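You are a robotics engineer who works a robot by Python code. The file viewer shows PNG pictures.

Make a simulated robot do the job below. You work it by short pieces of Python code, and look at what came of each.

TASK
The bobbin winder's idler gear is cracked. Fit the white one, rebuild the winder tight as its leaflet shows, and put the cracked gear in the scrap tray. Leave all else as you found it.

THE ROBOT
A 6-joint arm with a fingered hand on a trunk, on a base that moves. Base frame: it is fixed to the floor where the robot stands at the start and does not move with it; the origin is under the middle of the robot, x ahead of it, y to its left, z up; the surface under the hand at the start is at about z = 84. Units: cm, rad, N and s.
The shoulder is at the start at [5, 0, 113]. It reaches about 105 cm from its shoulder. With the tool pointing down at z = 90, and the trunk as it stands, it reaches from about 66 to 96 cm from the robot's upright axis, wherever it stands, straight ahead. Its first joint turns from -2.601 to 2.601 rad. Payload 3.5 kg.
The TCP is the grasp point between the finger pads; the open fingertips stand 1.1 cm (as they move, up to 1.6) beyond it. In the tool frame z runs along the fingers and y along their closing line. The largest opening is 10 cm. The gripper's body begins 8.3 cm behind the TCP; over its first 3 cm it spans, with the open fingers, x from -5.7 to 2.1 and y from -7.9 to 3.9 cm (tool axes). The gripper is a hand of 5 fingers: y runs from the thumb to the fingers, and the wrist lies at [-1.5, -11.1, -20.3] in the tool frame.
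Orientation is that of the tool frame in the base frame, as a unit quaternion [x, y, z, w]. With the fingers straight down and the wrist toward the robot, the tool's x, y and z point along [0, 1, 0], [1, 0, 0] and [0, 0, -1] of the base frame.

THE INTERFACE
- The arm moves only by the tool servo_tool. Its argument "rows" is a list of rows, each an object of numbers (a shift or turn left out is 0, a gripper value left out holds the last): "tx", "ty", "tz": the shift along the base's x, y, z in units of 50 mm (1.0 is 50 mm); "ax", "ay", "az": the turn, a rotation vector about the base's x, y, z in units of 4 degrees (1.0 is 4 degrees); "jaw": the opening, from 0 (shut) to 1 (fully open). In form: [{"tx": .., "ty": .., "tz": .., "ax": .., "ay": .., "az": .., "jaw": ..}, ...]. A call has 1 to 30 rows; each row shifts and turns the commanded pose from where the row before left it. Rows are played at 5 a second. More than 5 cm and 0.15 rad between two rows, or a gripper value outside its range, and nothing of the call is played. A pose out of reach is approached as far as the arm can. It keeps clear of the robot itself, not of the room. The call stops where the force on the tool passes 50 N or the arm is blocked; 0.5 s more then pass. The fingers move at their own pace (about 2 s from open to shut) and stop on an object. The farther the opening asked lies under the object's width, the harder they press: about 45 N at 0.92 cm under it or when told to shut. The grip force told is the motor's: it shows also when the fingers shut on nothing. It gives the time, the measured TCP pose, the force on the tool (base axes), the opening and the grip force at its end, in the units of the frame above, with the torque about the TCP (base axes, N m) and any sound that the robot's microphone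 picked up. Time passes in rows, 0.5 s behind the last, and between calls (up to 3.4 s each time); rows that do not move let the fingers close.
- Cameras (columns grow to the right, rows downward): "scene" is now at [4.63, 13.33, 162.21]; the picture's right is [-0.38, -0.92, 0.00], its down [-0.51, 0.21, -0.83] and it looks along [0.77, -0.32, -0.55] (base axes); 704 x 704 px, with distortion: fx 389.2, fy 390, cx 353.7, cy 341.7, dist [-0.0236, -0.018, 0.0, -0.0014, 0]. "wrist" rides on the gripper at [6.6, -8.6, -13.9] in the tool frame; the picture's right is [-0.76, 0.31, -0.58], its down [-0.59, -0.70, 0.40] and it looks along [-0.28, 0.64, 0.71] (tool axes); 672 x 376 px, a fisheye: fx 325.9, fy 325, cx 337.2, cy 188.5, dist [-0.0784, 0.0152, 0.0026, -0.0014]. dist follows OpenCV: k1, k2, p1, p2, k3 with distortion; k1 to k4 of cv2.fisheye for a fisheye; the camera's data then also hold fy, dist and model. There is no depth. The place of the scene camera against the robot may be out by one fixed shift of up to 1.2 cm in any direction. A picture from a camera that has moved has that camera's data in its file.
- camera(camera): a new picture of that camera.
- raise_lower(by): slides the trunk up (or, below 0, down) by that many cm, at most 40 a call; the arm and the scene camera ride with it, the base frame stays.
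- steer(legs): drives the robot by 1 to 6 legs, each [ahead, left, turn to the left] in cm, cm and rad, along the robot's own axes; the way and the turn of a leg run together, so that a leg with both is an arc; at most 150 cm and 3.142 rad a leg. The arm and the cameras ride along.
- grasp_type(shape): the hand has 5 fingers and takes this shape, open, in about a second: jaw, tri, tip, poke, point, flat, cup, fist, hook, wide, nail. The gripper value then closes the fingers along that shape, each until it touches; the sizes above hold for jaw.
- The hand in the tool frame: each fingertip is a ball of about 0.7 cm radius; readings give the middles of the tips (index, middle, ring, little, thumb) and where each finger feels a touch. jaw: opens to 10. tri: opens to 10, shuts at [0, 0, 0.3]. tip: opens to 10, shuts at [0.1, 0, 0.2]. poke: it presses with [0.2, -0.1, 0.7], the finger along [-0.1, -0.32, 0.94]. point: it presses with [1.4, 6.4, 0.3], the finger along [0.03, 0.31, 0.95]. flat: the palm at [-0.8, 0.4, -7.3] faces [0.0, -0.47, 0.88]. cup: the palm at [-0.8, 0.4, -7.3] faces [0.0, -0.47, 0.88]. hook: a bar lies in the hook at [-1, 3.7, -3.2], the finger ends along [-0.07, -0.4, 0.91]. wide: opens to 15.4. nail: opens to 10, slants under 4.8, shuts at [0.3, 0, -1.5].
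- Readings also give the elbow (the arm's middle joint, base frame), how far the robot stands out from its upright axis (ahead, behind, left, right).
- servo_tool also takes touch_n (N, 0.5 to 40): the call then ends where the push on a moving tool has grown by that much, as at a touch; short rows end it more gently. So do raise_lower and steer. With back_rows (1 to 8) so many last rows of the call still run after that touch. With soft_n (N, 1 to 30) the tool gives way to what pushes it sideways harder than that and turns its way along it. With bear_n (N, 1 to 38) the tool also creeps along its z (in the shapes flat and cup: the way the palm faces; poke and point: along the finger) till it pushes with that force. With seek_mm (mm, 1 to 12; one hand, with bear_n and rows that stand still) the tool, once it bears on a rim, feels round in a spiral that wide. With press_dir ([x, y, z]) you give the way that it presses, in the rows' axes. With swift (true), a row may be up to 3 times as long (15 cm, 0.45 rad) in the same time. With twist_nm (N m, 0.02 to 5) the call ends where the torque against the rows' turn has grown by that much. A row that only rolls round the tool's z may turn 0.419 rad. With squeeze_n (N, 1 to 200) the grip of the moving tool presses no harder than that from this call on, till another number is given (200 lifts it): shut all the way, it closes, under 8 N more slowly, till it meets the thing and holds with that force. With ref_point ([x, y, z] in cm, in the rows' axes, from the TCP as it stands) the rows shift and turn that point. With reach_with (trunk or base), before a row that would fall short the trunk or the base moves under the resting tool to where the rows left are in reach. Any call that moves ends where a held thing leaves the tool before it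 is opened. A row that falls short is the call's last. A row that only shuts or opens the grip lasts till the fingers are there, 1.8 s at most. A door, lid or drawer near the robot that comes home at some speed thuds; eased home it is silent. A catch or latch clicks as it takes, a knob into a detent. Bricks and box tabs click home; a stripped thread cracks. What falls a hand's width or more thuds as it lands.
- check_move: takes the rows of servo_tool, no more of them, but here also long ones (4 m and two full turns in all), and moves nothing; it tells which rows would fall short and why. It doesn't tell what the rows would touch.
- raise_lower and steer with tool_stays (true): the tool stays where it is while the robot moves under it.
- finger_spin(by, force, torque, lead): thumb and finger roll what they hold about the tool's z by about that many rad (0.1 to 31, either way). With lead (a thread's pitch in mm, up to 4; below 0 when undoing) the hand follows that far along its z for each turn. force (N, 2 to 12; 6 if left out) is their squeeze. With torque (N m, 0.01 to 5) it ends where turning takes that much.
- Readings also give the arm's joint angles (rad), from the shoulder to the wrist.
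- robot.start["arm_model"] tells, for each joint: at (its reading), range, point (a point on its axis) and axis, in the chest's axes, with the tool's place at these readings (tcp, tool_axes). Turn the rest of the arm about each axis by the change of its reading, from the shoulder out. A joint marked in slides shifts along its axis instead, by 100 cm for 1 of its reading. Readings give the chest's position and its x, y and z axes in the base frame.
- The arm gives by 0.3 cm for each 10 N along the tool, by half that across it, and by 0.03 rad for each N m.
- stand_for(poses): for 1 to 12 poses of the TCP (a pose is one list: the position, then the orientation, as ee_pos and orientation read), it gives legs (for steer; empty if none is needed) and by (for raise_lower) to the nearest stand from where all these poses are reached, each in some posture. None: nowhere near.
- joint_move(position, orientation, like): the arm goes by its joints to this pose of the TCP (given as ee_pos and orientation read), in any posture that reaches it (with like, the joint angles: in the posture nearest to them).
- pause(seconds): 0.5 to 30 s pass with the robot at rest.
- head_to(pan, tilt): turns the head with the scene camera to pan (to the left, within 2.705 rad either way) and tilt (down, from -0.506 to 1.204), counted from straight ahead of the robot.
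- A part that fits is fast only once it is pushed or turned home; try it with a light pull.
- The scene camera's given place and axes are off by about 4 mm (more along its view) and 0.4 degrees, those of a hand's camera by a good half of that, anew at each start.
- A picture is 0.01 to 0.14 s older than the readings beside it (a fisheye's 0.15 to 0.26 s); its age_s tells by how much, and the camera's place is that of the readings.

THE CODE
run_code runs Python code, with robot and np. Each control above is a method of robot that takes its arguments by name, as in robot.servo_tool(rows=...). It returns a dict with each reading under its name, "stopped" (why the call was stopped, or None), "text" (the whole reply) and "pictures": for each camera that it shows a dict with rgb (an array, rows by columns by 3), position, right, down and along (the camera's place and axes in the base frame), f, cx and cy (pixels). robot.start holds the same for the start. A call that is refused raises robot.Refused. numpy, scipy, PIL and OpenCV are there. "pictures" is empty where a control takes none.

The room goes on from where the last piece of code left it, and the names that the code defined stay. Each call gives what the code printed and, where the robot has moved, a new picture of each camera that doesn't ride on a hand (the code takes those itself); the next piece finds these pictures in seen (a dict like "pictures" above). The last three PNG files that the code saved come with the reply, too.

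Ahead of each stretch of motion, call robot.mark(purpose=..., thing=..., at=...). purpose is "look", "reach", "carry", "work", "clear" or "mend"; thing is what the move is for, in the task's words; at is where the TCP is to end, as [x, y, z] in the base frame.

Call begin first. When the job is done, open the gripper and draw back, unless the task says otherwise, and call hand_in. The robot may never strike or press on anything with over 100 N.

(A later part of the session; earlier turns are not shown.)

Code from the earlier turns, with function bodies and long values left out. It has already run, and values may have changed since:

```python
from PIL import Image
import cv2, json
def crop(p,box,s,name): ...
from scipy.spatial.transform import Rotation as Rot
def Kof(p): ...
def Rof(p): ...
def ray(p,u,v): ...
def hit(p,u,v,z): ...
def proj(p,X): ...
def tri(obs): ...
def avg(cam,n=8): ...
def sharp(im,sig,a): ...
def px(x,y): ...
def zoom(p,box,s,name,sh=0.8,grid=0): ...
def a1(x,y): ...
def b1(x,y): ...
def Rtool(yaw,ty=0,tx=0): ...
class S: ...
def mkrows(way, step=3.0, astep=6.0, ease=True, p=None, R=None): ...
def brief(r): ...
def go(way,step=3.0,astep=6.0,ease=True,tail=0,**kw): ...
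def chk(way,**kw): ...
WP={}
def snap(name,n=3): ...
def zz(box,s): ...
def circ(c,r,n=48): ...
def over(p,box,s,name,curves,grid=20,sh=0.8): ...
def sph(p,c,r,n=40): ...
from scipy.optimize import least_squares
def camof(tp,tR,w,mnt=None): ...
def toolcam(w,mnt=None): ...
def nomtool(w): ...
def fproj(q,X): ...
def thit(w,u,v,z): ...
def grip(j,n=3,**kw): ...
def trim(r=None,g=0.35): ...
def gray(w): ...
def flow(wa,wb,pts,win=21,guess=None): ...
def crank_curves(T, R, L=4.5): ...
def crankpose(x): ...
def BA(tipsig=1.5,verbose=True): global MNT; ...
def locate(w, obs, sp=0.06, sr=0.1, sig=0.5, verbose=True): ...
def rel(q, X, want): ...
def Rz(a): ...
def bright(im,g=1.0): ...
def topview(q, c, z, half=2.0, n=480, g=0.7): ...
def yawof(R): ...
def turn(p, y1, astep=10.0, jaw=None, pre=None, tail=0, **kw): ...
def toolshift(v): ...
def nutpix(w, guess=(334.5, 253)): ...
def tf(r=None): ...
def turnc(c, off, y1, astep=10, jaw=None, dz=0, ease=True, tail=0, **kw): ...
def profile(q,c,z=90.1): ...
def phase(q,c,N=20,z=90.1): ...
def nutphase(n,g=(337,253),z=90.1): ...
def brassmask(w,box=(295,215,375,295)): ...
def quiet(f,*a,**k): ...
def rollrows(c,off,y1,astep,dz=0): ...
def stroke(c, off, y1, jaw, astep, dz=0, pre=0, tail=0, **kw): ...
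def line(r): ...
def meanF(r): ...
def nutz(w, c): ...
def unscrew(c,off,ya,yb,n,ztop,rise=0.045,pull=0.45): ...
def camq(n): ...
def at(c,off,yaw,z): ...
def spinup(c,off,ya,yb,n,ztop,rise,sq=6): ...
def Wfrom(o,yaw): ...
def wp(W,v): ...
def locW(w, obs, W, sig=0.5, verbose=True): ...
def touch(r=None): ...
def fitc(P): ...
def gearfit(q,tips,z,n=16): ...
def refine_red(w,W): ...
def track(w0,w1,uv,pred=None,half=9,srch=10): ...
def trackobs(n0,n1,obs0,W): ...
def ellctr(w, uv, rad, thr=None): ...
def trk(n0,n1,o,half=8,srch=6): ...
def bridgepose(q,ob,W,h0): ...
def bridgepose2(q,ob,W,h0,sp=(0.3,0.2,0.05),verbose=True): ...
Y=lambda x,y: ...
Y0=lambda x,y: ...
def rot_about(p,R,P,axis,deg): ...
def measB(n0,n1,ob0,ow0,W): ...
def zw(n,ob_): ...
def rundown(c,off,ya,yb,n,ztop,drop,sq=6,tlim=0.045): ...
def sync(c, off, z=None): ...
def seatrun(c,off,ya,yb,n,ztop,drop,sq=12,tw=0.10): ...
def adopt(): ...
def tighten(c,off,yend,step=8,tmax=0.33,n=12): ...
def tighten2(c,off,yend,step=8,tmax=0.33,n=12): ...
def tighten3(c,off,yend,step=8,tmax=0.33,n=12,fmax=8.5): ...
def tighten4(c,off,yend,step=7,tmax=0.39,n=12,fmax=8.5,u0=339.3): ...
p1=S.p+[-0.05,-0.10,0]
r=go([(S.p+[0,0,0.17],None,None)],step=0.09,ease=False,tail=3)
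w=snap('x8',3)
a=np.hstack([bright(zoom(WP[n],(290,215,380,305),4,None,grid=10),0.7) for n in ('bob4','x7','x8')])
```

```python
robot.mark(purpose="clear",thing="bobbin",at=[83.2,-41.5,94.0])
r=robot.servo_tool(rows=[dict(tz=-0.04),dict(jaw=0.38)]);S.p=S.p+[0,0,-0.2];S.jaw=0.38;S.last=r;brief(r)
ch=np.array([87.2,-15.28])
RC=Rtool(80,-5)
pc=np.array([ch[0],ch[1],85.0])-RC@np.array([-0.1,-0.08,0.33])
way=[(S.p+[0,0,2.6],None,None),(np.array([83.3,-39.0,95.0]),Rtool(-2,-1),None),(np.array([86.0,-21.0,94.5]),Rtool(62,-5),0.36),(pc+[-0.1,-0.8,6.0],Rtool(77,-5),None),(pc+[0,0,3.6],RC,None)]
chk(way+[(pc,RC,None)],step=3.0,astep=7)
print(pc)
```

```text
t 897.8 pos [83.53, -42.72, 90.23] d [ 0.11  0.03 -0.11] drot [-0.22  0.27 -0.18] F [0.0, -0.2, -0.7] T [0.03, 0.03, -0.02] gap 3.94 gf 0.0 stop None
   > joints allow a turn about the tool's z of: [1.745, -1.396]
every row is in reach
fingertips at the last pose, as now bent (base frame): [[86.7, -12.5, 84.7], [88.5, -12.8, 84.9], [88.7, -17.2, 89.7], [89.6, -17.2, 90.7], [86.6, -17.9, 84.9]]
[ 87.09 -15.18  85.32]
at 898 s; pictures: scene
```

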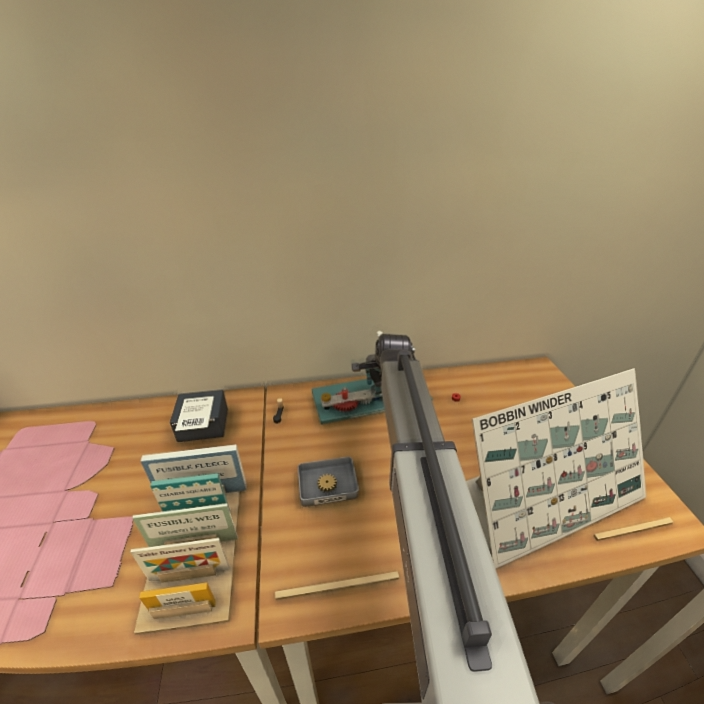

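```python
r=go(way[:2],step=2.6,astep=7,ease=False)
robot.mark(purpose="reach",thing="crank",at=pc.tolist())
r=go(way[2:],step=3.0,astep=7,tail=3)
w=snap('y0',4)
Image.fromarray(bright(zoom(w,(0,0,672,376),2,None,grid=50),0.8)).save('a.png')
Image.fromarray(bright(zoom(w,(260,200,400,320),8,None,grid=10),0.6)).save('b.png')
s5=avg('scene',6);zoom(s5,(260,320,460,460),6,'c.png',grid=10)
```

```text
t 899.0 pos [83.44, -38.9, 94.94] d [ 0.14  0.1  -0.06] drot [-0.45  0.31 -0.35] F [-0.1, -0.4, 0.5] T [-0.01, 0.01, -0.03] gap 3.94 gf 0.1 stop None
   > joints allow a turn about the tool's z of: [2.094, -1.396]
t 902.6 pos [87.16, -15.08, 88.81] d [ 0.07  0.1  -0.11] drot [-0.05 -0.4  -0.22] F [-0.2, 0.7, -0.2] T [-0.02, 0.01, -0.01] gap 3.59 gf 0.0 stop None
   > mean force: [-0.19, 0.15, -0.02]
   > joints allow a turn about the tool's z of: [3.316, -0.349]
at 903 s; pictures: scene, a.png, b.png, c.png
```

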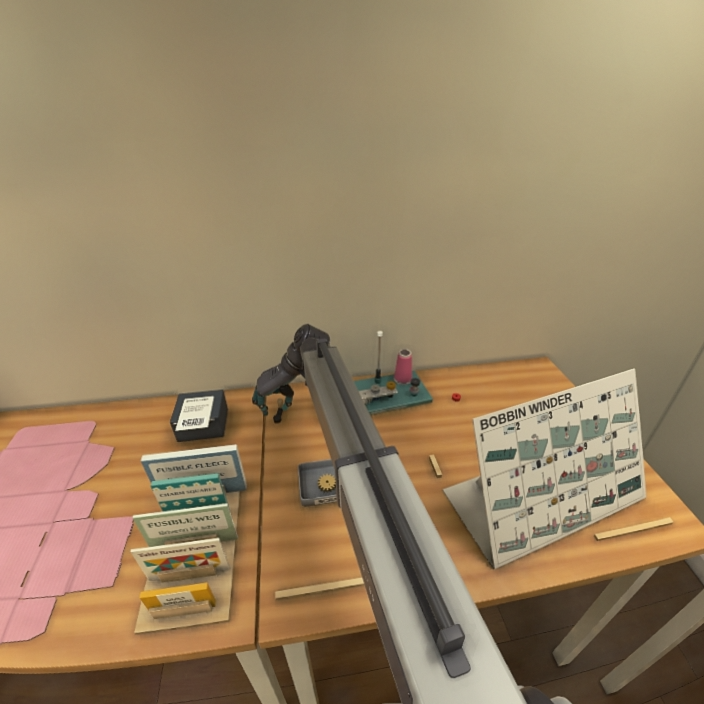

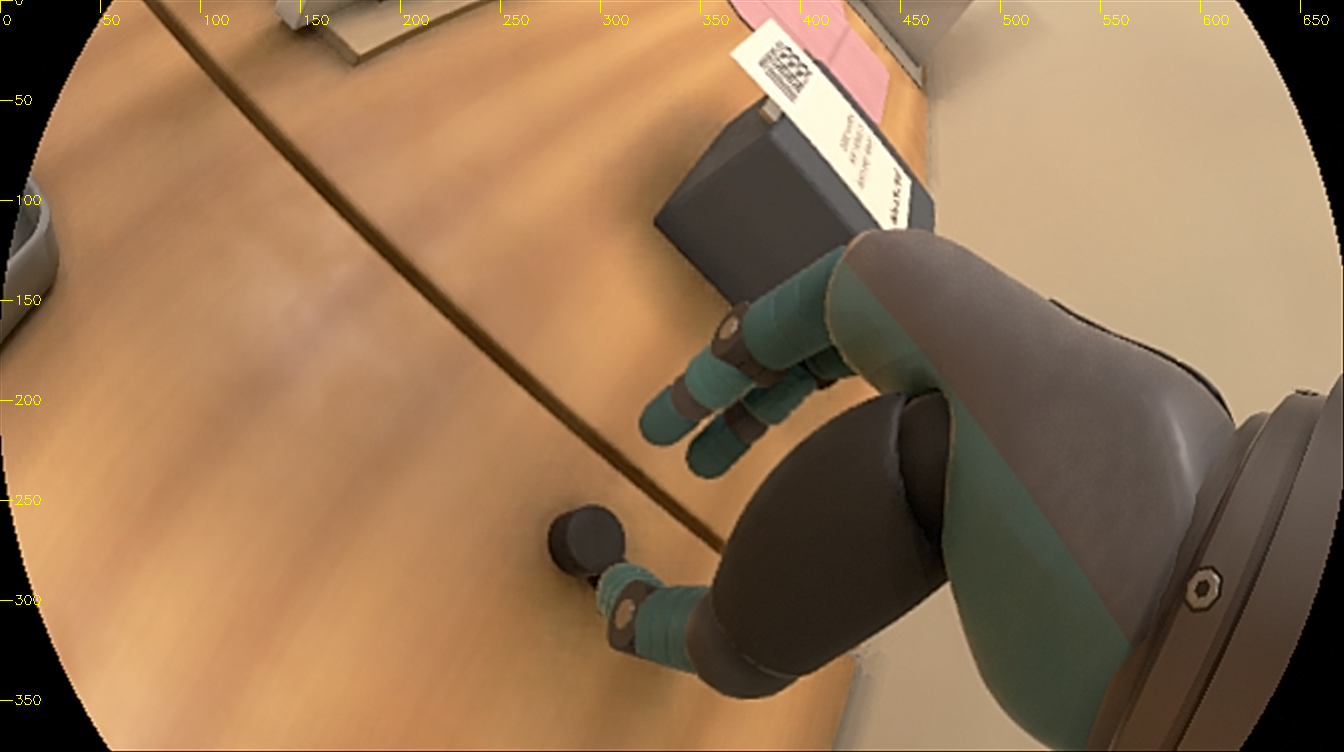

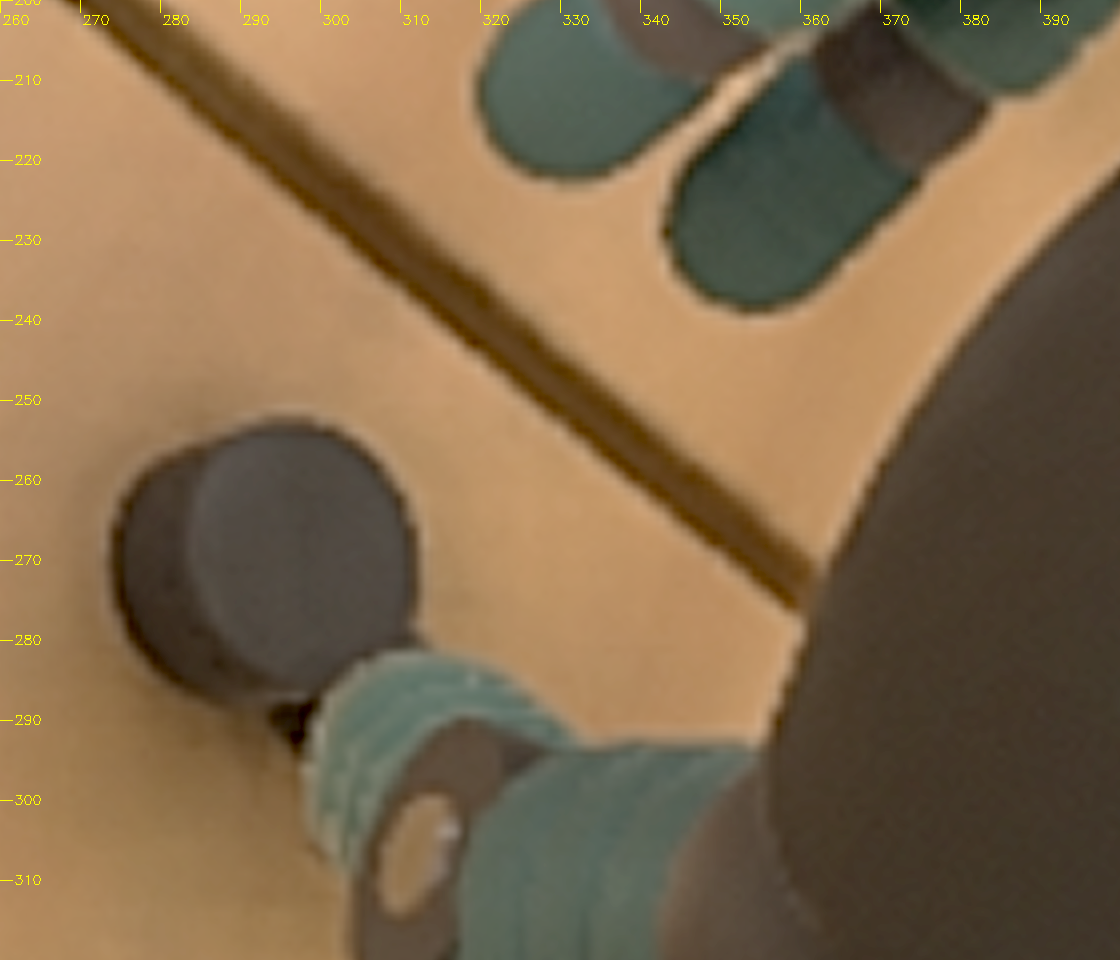

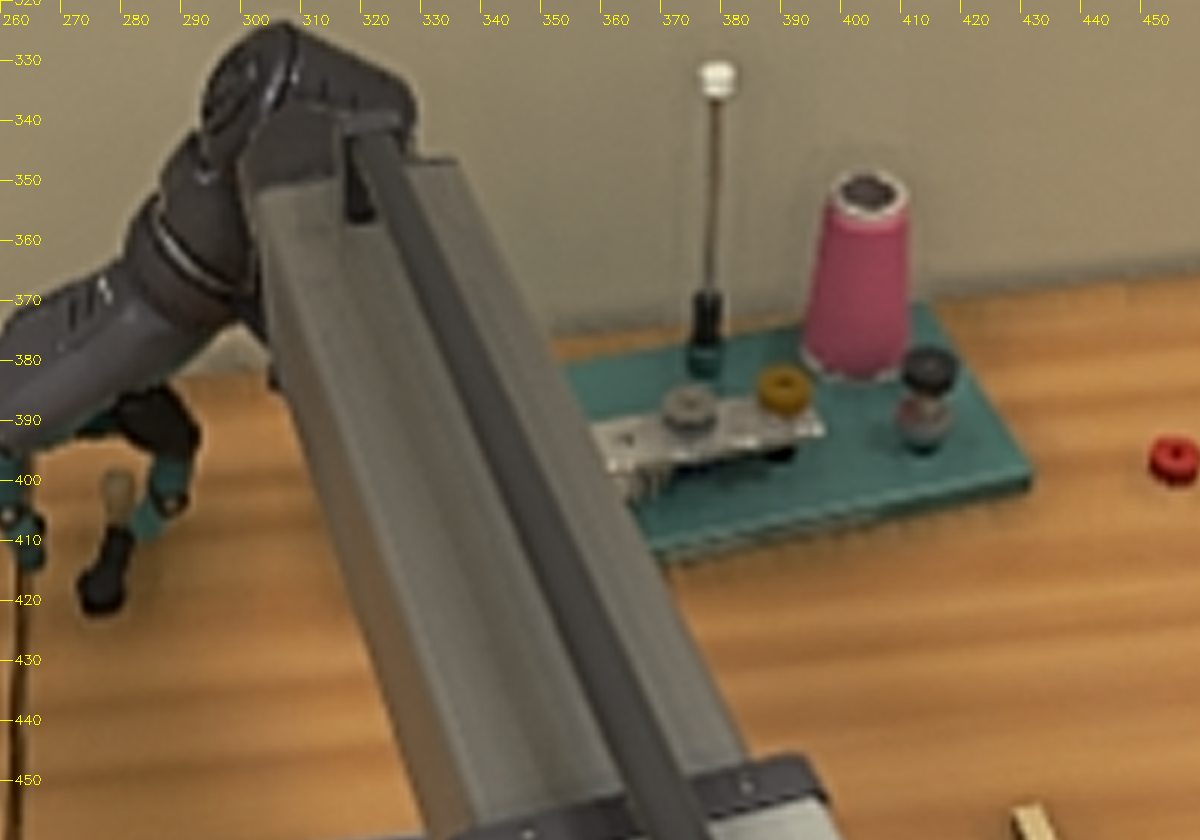

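```python
X,res=tri([(camq('y0'),298.0,269.3),(camq('x0'),264,151.7),(camq('u0'),240.7,70.8),(camq('u3'),269.3,115.0)]);print(X,res)
q=camq('y0');c=hit(q,298,269.3,X[2]);print(c,q['tp'])
Xg=np.array([c[0],c[1],X[2]-0.3])
sh=rel(q,Xg,(-0.08,-0.05,0.33));print(sh)
pc=S.p+sh
r=go([(pc+[0,0,1.4],None,None)],step=1.0,ease=False,touch_n=3)
r=go([(pc+[0,0,-0.08],None,None)],step=0.3,ease=False,tail=2,touch_n=1.8)
if r['stopped']: S.p[2]=r['ee_pos'][2]+0.05
print(r['fingertips'])
w=snap('y1',3);q=camq('y1')
Image.fromarray(bright(over(q,(270,195,400,320),7,None,[circ([c[0],c[1],X[2]],1.07)]),0.6)).save('a.png')
```

```text
[ 87.55 -15.3   84.93] [array([-0.66, -0.31]), array([0.44, 0.28]), array([-0.5 , -0.46]), array([0.55, 0.29])]
[ 87.6  -15.3   84.93] [ 87.16 -15.14  88.8 ]
[ 0.35 -0.09 -3.84]
t 904.0 pos [87.53, -15.38, 86.33] d [ 0.09 -0.11 -0.15] drot [-0.05 -0.4  -0.22] F [-0.2, 0.5, -0.8] T [-0.01, 0.0, 0.03] gap 3.59 gf 0.0 stop None
   > joints allow a turn about the tool's z of: [3.142, -0.175]
t 905.7 pos [87.43, -15.14, 85.18] d [-0.01  0.13  0.18] drot [-0.05 -0.4  -0.22] F [-1.1, -0.1, 1.2] T [0.01, 0.03, -0.04] gap 3.6 gf 0.1 stop stopped in row 6: the force on the tool changed by as much as was asked; the commanded pose now lies on the row's line, as far along as the tool got
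   > touch: [[1.34, 2.95, 1.11], -, -, -, -]
   > joints allow a turn about the tool's z of: [3.142, -0.175]
   > stopped in row 6: the force on the tool changed by as much as was asked; the commanded pose now lies on the row's line, as far along as the tool got
[[0.95, 2.49, 0.37], [-0.92, 2.54, 0.36], [-2.34, -1.61, -4.09], [-3.26, -1.67, -4.88], [-0.02, -2.63, 0.35]]
at 906 s; pictures: scene, a.png
```

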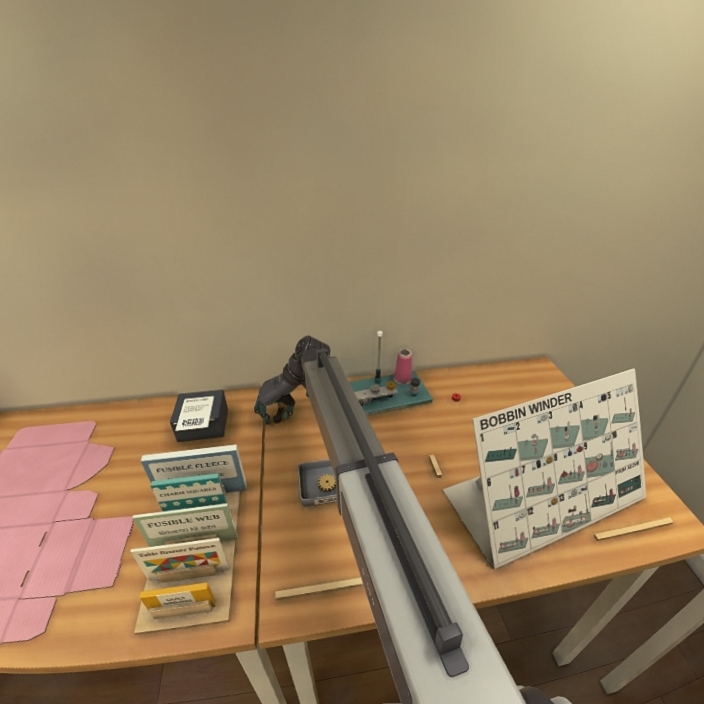

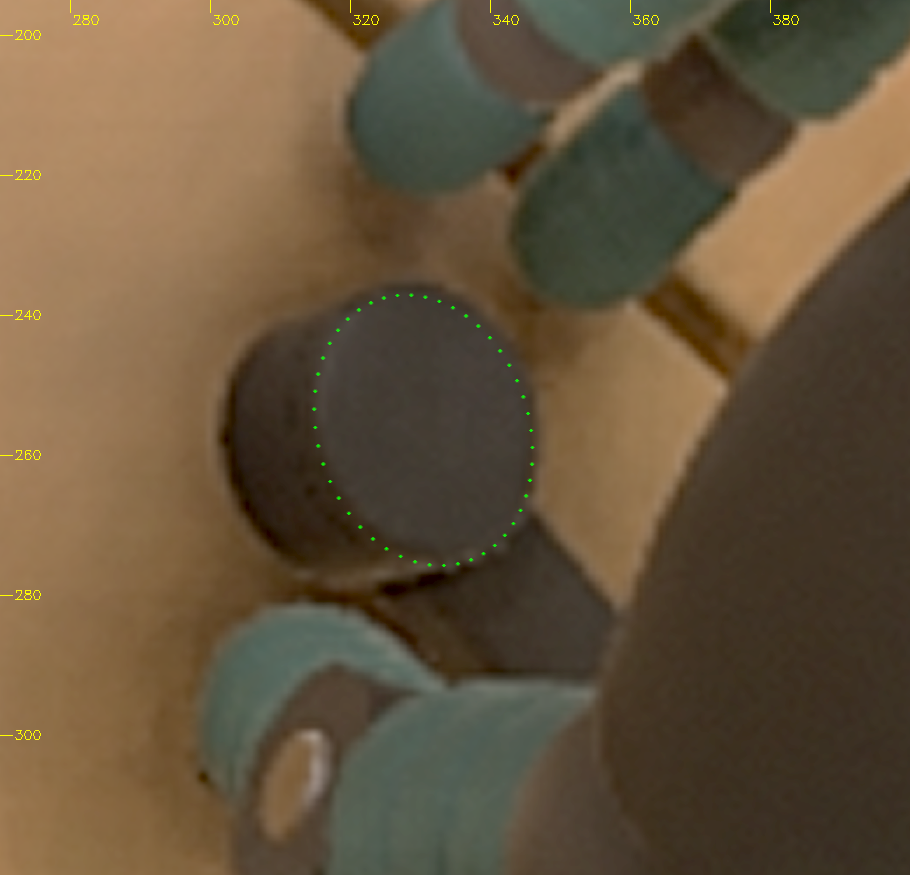

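```python
S.p[2]=85.2
r=grip(0.0,n=2,squeeze_n=7)
w=snap('y2',3);w['free']=False
a=bright(zoom(w,(280,200,390,310),6,None,grid=10),0.6)
if 1.0<r['finger_gap']<2.0:
    robot.mark(purpose="carry",thing="crank",at=[84.4,-34.2,92.3])
    r=go([(S.p+[0,0,0.9],None,None)],step=0.35,ease=False,tail=3)
    w=snap('y3',3);a=np.hstack([a,bright(zoom(w,(280,200,390,310),6,None,grid=10),0.6)]);print(r['fingertips'])
Image.fromarray(a).save('a.png')
s5=avg('scene',6);zoom(s5,(245,370,315,440),12,'c.png',grid=10)
```

```text
t 906.8 pos [87.42, -15.14, 85.22] d [-0.02  0.13  0.02] drot [-0.16 -0.39 -0.23] F [1.0, 1.3, 0.3] T [-0.02, 0.0, 0.01] gap 1.79 gf 1.8 stop None
   > mean force: [-0.1, -0.21, 1.19]
   > touch: [-, [-0.53, 0.74, 0.3], -, -, [0.24, -1.82, 0.75]]
   > joints allow a turn about the tool's z of: [3.142, -0.175]
[[0.93, 1.31, 0.38], [-0.92, 1.2, 0.33], [-2.34, -1.61, -4.09], [-3.26, -1.67, -4.88], [-0.02, -2.01, 0.26]]
t 908.3 pos [87.49, -15.14, 86.11] d [0.05 0.13 0.01] drot [-0.05 -0.4  -0.22] F [0.9, -0.5, -0.4] T [0.01, 0.04, 0.0] gap 1.37 gf 5.0 stop None
   > mean force: [-0.09, 0.28, -0.01]
   > touch: [[0.75, 0.85, 0.29], [-0.64, 0.64, 0.29], -, -, [0.06, -1.22, 0.19]]
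   > joints allow a turn about the tool's z of: [3.142, -0.175]
[[0.94, 1.36, 0.42], [-0.92, 1.2, 0.33], [-2.3, -1.87, -5.27], [-3.22, -1.69, -5.97], [-0.01, -1.75, 0.33]]
at 908 s; pictures: scene, a.png, c.png
```

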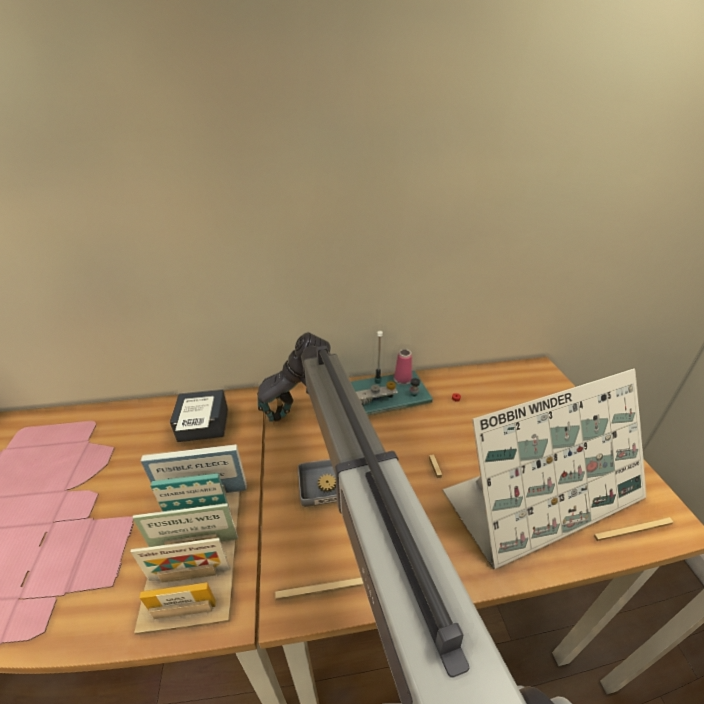

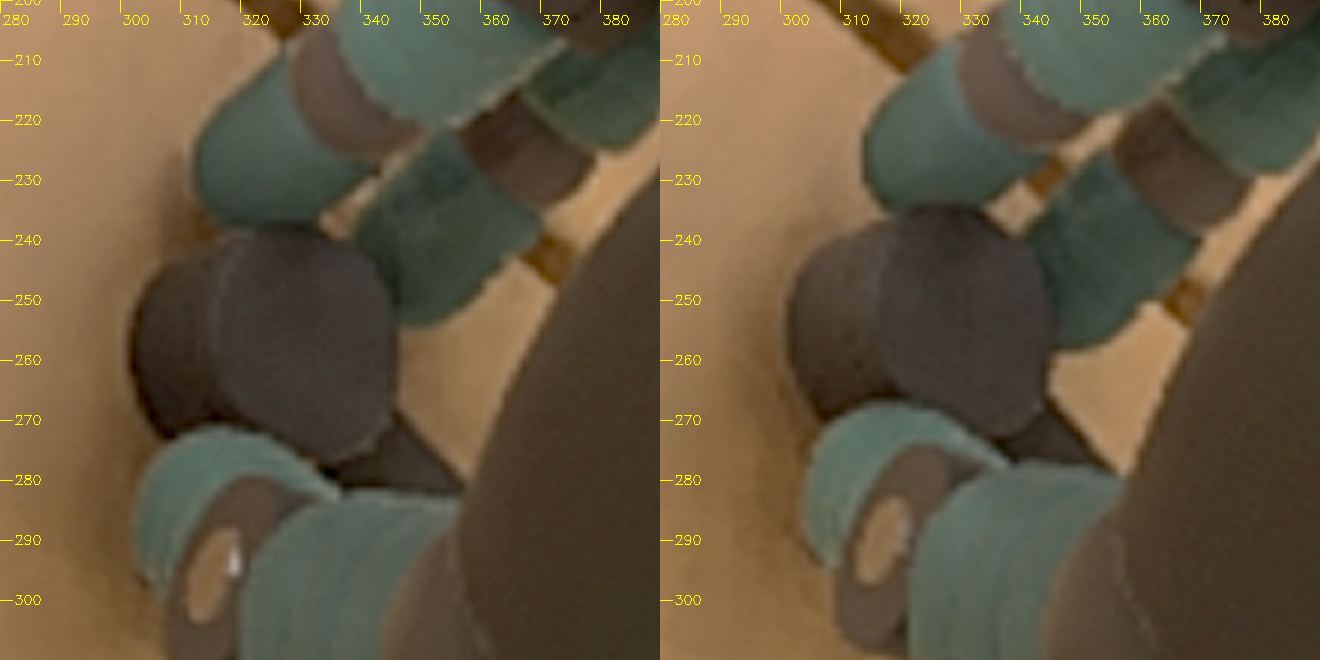

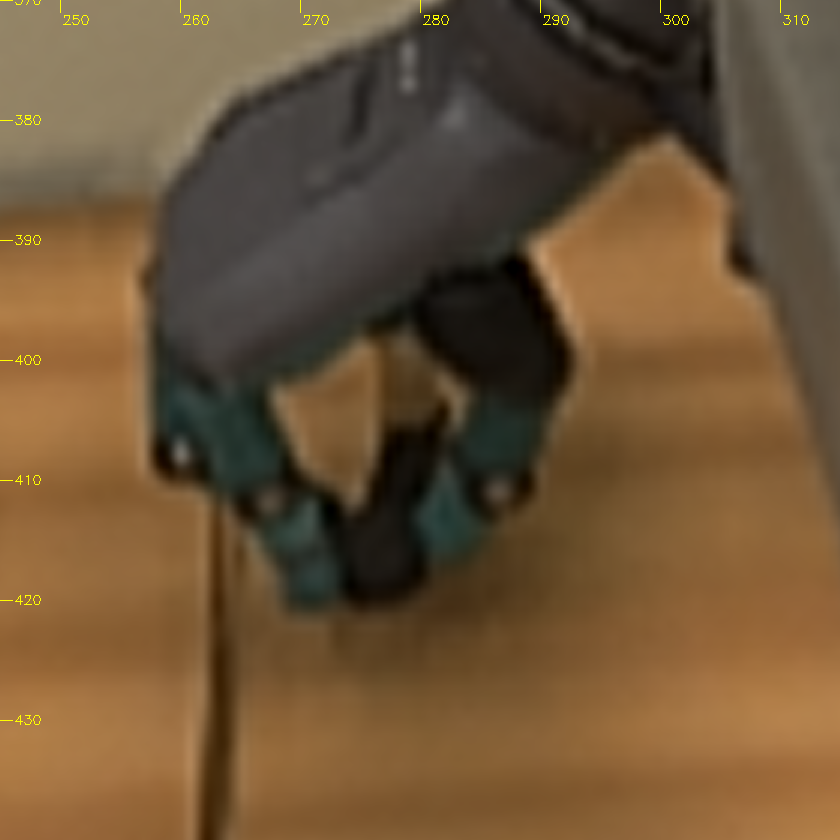

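```python
hubuv=(331.0,253.5)
offc=thit(WP['y3'],*hubuv,0.12);print(offc)
rs=wp(Wfrom((83.66,-39.78),-7.0),[0,5.625,0])[:2]
RP=Rtool(8,-5)
pp=np.array([rs[0],rs[1],93.6])-RP@offc;print(pp)
way=[(S.p+[0,0,3.0],None,None),(np.array([86.8,-19.5,93.8]),Rtool(66,-5),None),(pp+[0.4,2.5,0.8],Rtool(14,-5),None),(pp,RP,None)]
r=go(way,step=2.8,astep=6,tail=3)
w=snap('y4',4)
Image.fromarray(bright(zoom(w,(0,0,672,376),2,None,grid=50),0.8)).save('a.png')
Image.fromarray(bright(zoom(w,(255,205,375,315),10,None,grid=10),0.55)).save('b.png')
```

```text
[-0.02 -0.02  0.12]
[ 84.36 -34.16  93.72]
t 911.9 pos [84.29, -34.18, 93.72] d [-0.07 -0.02  0.  ] drot [-0.44 -0.09 -0.12] F [-0.1, 0.5, -0.2] T [0.01, 0.01, -0.02] gap 1.39 gf 5.9 stop None
   > mean force: [-0.04, 0.25, -0.1]
   > touch: [[0.74, 0.86, 0.26], [-0.57, 0.68, 0.29], -, -, [0.02, -1.2, 0.1]]
   > joints allow a turn about the tool's z of: [2.269, -1.396]
at 912 s; pictures: scene, a.png, b.png
```

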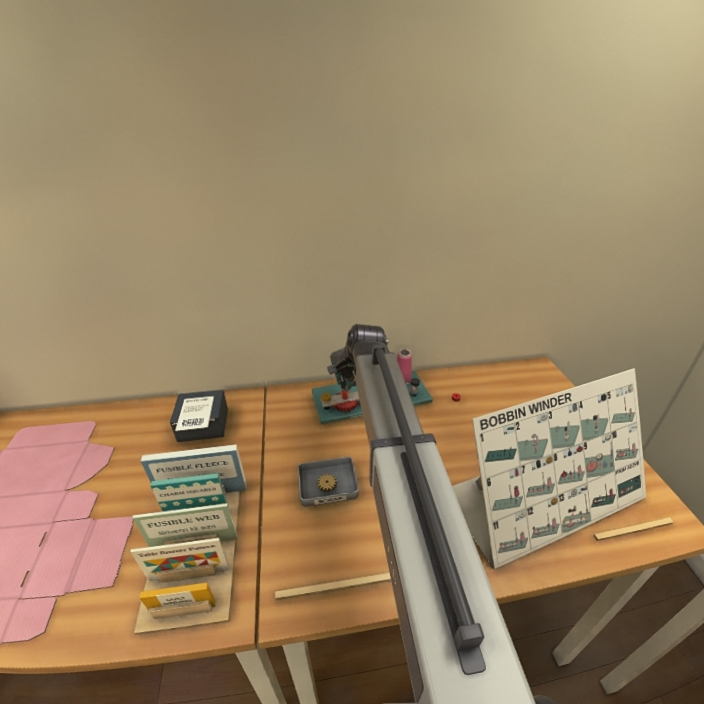

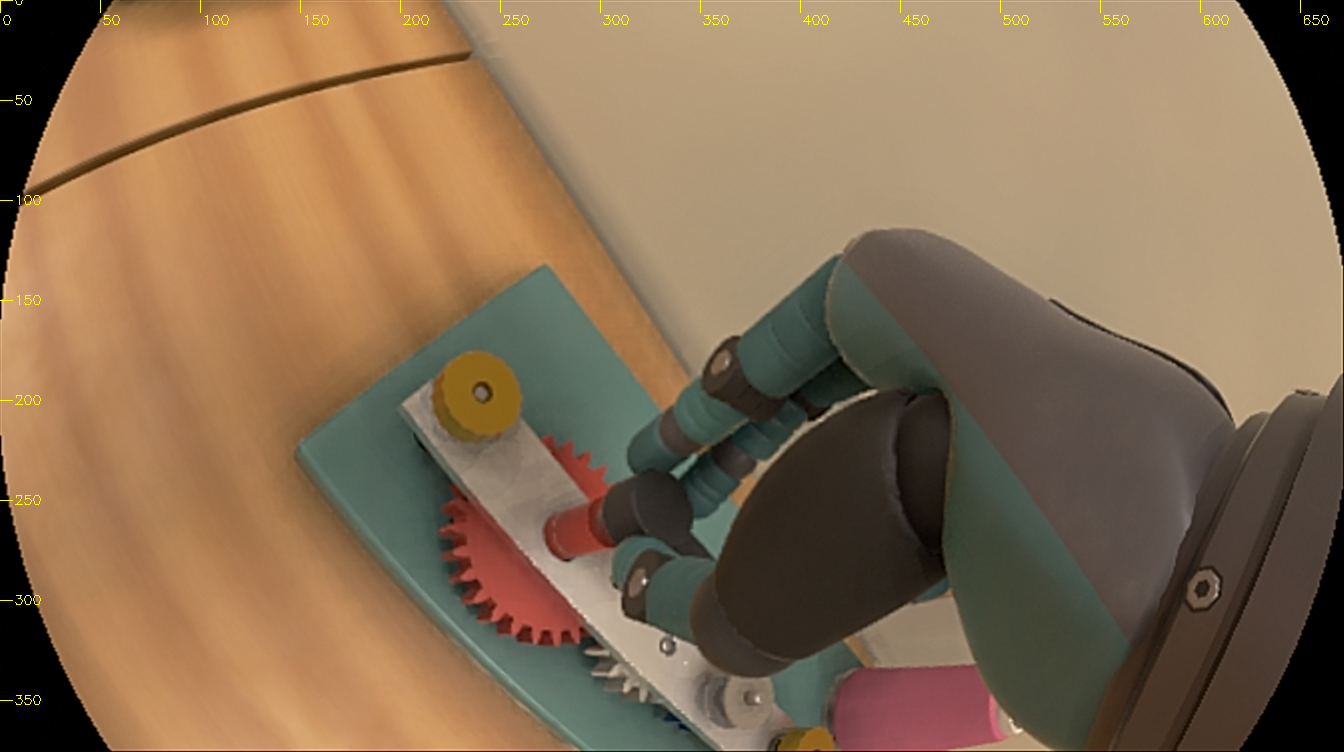

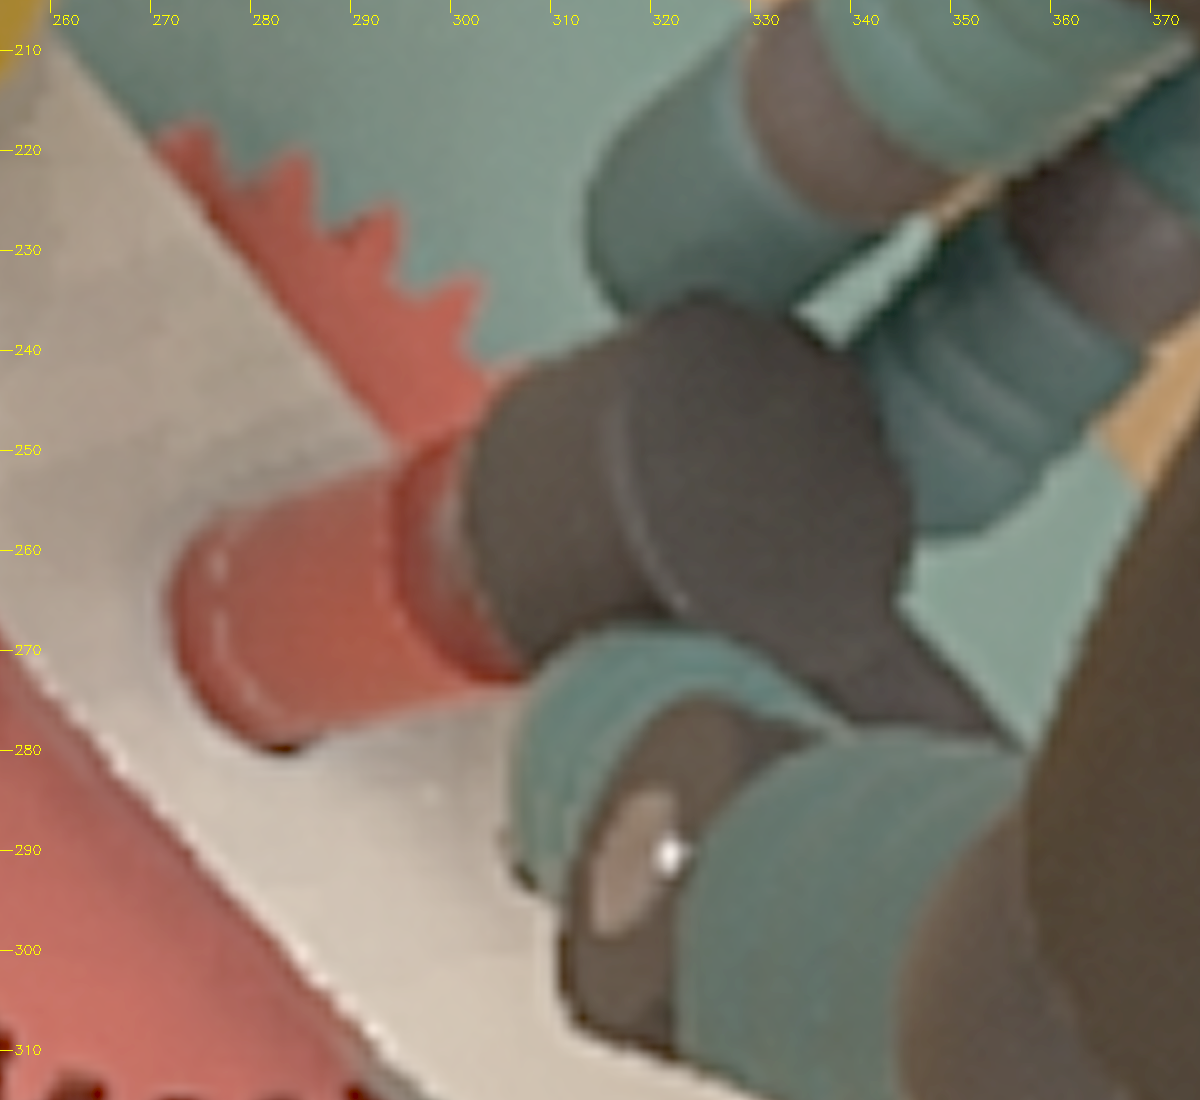

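```python
w=WP['y4']
obsC={'stud':(240.8,196.3),'spin':(377.8,349.2),'hole':(333.3,322.5),'BL':(272.7,132.2),'FL':(148.5,225.0)}
q,Wc=locW(w,obsC,Wfrom((83.66,-39.78),-7.0));rs=wp(Wc,[0,5.625,0])[:2]
Zc=zz((255,205),10)
def hubfit(q,top,bot,c0,R_=1.09,H=1.2,sz=0.08,st=0.05):
    def model(e):
        Rm=Rot.from_rotvec([e[3],e[4],0]).as_matrix();c=c0+e[:3]
        return c+circ([0,0,0],R_,180)@Rm.T,c+circ([0,0,-H],R_,180)@Rm.T,c,c+Rm@[0,0,-H]
    def dist(C,P):
        U=fproj(q,C);ctr=U.mean(0);out=[]
        for p in P:
            d=np.linalg.norm(U-p,axis=1);i=np.argmin(d[:-1]);t=U[(i+1)%180]-U[i-1];n=np.array([t[1],-t[0]])/np.linalg.norm(t)
            if n@(U[i]-ctr)<0:n=-n
            out.append(n@(np.array(p)-U[i]))
        return np.array(out)
    def res(e):
        A,B,_,_=model(e);return np.concatenate([dist(A,top)/0.4,dist(B,bot)/0.4,[e[2]/sz,e[3]/st,e[4]/st]])
    s=least_squares(res,np.zeros(5),x_scale=[.1,.1,.1,.02,.02]);A,B,c,b=model(s.x)
    print('top',c,'bottom',b,'tilt',np.degrees(s.x[3:]),'res',s.fun[:-3]*0.4);return A,B,c,b
Z1=zz((270,195),7)
q1=camq('y1')
hubfit(q1,[Z1(*p) for p in [(315,400),(340,315),(410,282),(480,312),(528,390),(538,450),(345,515),(400,558)]],[Z1(*p) for p in [(221,440),(232,370),(270,328),(240,510),(285,565)]],np.array([87.6,-15.3,85.05]),H=1.15,st=0.003)
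top=[Zc(*p) for p in [(613,450),(625,530),(665,590),(640,335),(710,290),(795,318),(862,385),(908,490),(912,540)]]
bot=[Zc(*p) for p in [(463,510),(472,435),(502,390),(478,600),(520,660)]]
A,B,c,b=hubfit(q,top,bot,np.array([rs[0],rs[1],q['tp'][2]-0.15]),H=1.15)
print('shaft',rs,'bottom off',b[:2]-rs,'tp',q['tp'])
Image.fromarray(bright(over(q,(265,220,365,295),11,None,[A[::4],B[::4],circ([rs[0],rs[1],91.1],0.87,30),circ([rs[0],rs[1],91.1],0.47,20),circ([rs[0],rs[1],88.33],0.87,30)],grid=10),0.6)).save('a.png')
```

```text
winder [ 83.71 -39.79] yaw -6.87 dz -0.02 [-0.06  0.01] res [-0.71  0.99  1.33 -0.91 -0.45  0.35  0.22  0.41  0.07 -1.14]
top [ 87.42 -15.38  85.19] bottom [ 87.42 -15.38  84.04] tilt [0.05 0.04] res [-0.7  -0.12  0.27  0.39  0.12  0.22  0.52  0.37  0.03  0.39  0.31  0.05  0.24]
top [ 84.25 -34.16  93.71] bottom [ 84.11 -34.13  92.57] tilt [1.53 6.91] res [-0.33  0.13 -0.75 -0.21  0.19 -0.08  0.13  0.44  0.33  0.34  0.37 -0.08  0.92  0.3 ]
shaft [ 84.39 -34.2 ] bottom off [-0.27  0.08] tp [ 84.34 -34.15  93.7 ]
at 912 s; pictures: a.png
```

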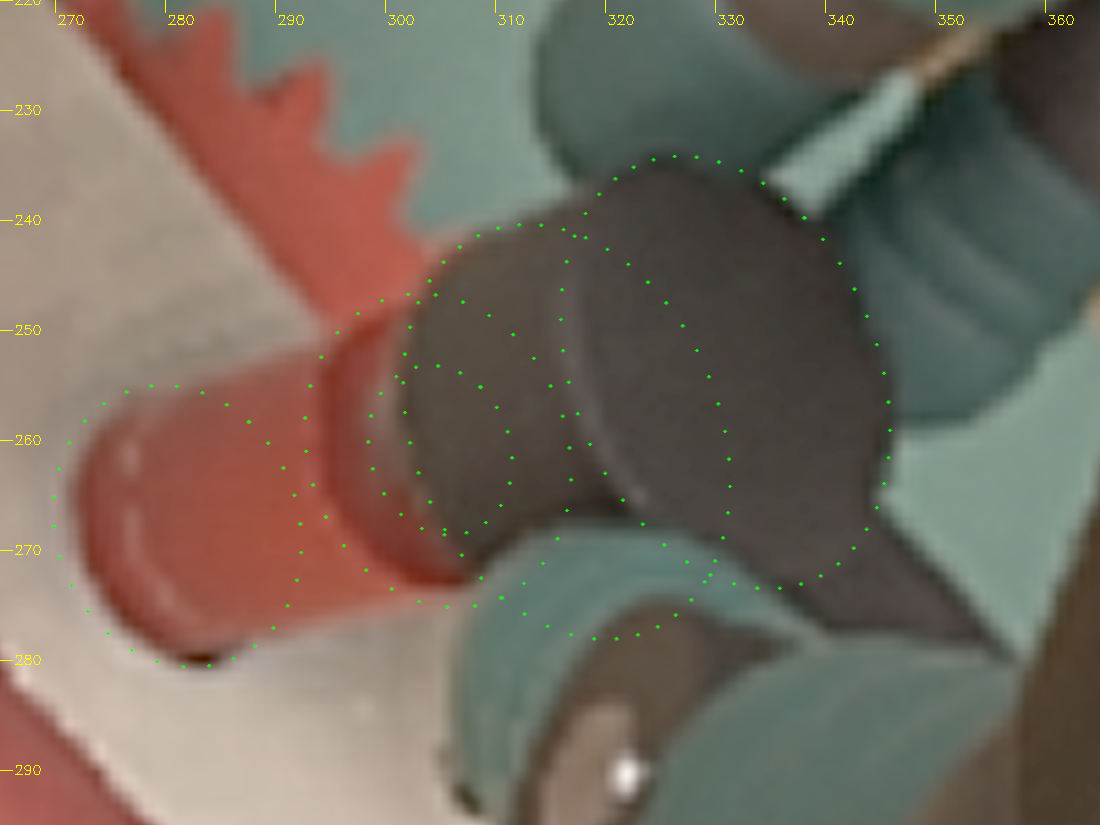

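```python
from scipy.ndimage import map_coordinates
def edgepts(w,q,C,idx,rng=2.5):
    U=fproj(q,C);ctr=U.mean(0);g=np.sqrt(np.clip(w['rgbf'],0,None));out=[]
    for i in idx:
        t=U[(i+1)%180]-U[i-1];n=np.array([t[1],-t[0]])/np.linalg.norm(t)
        if n@(U[i]-ctr)<0:n=-n
        s=np.linspace(-rng,rng,41);t=t/np.linalg.norm(t)
        pr=np.mean([np.stack([map_coordinates(g[...,k],[(U[i]+o*t)[1]+s*n[1],(U[i]+o*t)[0]+s*n[0]],order=3) for k in range(3)],1) for o in (-1,0,1)],0)
        gr=np.linalg.norm(np.gradient(pr,axis=0),axis=1);j=np.argmax(gr[3:-3])+3
        out.append(U[i]+s[j]*n)
    return np.array(out)
def arcs(q,C,lo,hi):
    U=fproj(q,C)[:180];a=np.degrees(np.arctan2(-(U[:,1]-U[:,1].mean()),U[:,0]-U[:,0].mean()))%360
    return [i for i in range(0,180,4) if (lo<=a[i]<=hi if lo<hi else (a[i]>=lo or a[i]<=hi))]
ims=[]
for n,c0 in (('y1',[87.45,-15.36,85.15]),('y2',[87.45,-15.55,85.15]),('y3',[87.5,-15.3,86.05]),('y4',[84.27,-34.17,93.68])):
    q_=camq(n) if n!='y4' else q
    c0=np.array(c0);A=c0+circ([0,0,0],1.1,180);B=A-[0,0,1.15]
    for it in range(3):
        top=np.vstack([edgepts(WP[n],q_,A,arcs(q_,A,345,110)),edgepts(WP[n],q_,A,arcs(q_,A,150,215),1.5)]);bot=edgepts(WP[n],q_,B,arcs(q_,B,120,225))
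        import io,contextlib
        with contextlib.redirect_stdout(io.StringIO()): A,B,c,b=hubfit(q_,top,bot,c0,R_=1.1,H=1.15,sz=0.03,st=0.2)
    ax=(c-b)/np.linalg.norm(c-b)
    print(n,'top in tool',q_['tR'].T@(c-q_['tp']),'axis in tool',q_['tR'].T@ax,'world',ax,'bottom',b)
    im=over(q_,(290,225,360,290),5,None,[A[::5],B[::5]],grid=20)
    for p in np.vstack([top,bot]): cv2.circle(im,(int((p[0]-290)*5),int((p[1]-225)*5)),2,(255,0,0),-1)
    ims.append(bright(im,0.6))
Image.fromarray(np.hstack(ims)).save('a.png')
```

```text
y1 top in tool [-0.05 -0.17  0.02] axis in tool [-0.14 -0.06 -0.99] world [ 0.03 -0.07  1.  ] bottom [ 87.43 -15.28  84.02]
y2 top in tool [-0.06 -0.23  0.04] axis in tool [-0.1  -0.   -0.99] world [ 0.01 -0.    1.  ] bottom [ 87.47 -15.4   84.02]
y3 top in tool [ 0.01 -0.12 -0.01] axis in tool [-0.18 -0.01 -0.98] world [ 0.09 -0.02  1.  ] bottom [ 87.33 -15.34  84.95]
y4 top in tool [ 0.01 -0.09  0.  ] axis in tool [-0.11  0.1  -0.99] world [0.11 0.   0.99] bottom [ 84.13 -34.16  92.56]
at 912 s; pictures: a.png
```

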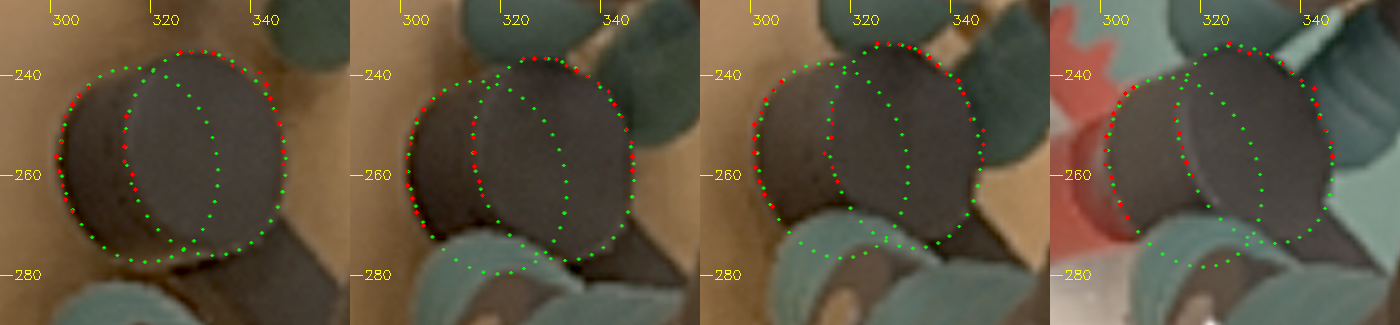

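```python
import inspect
print([k for k in WP][-12:]); print(obsC)
w=snap('y5',4)
print(w.keys())
im=zoom(w,(230,170,450,350),5,'a.png',grid=20)
Image.fromarray(w['rgb']).save('b.png')
print(S.last['text'])
```

```text
['x2', 'x3', 'x4', 'x5', 'x6', 'x7', 'x8', 'y0', 'y1', 'y2', 'y3', 'y4']
{'stud': (240.8, 196.3), 'spin': (377.8, 349.2), 'hole': (333.3, 322.5), 'BL': (272.7, 132.2), 'FL': (148.5, 225.0)}
dict_keys(['position', 'right', 'down', 'along', 'f', 'cx', 'cy', 'fy', 'dist', 'model', 'age_s', 'rgb', 'rgbf', 'cp', 'cR', 'read'])
time: 911.9
ee_pos: [84.29, -34.18, 93.72]
orientation: [0.656, 0.753, -0.031, 0.036]
force: [-0.1, 0.5, -0.2]
mean force: [-0.04, 0.25, -0.1]
wrist_torque: [0.01, 0.01, -0.02]
finger_gap: 1.39
grip_force: 5.9
shape: tri
fingertips: [[0.81, 1.36, 0.4], [-0.96, 1.11, 0.3], [-2.27, -1.97, -5.54], [-3.29, -1.66, -6.17], [-0.07, -1.73, 0.26]]
touch: [[0.74, 0.86, 0.26], [-0.57, 0.68, 0.29], -, -, [0.02, -1.2, 0.1]]
joint angles: [0.257, 1.587, 0.0, 0.201, 0.199, -0.96, -0.487]
elbow: [63.63, -32.74, 114.06]
joints allow a turn about the tool's z of: [2.269, -1.396]
trunk travel left (down, up): [-62.5, 8.5]
robot x, y, heading: [2.53, -17.79, 0.004]
stands out: [86.8, 32.3, 31.0, 31.0]
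chest position: [2.48, -18.18, 113.03]
chest axes: [[1.0, 0.0017, 0.0004], [-0.0017, 1.0, -0.0003], [-0.0004, 0.0003, 1.0]]
head pan, tilt: [-0.393, 0.586]
at 912 s; pictures: a.png, b.png
```

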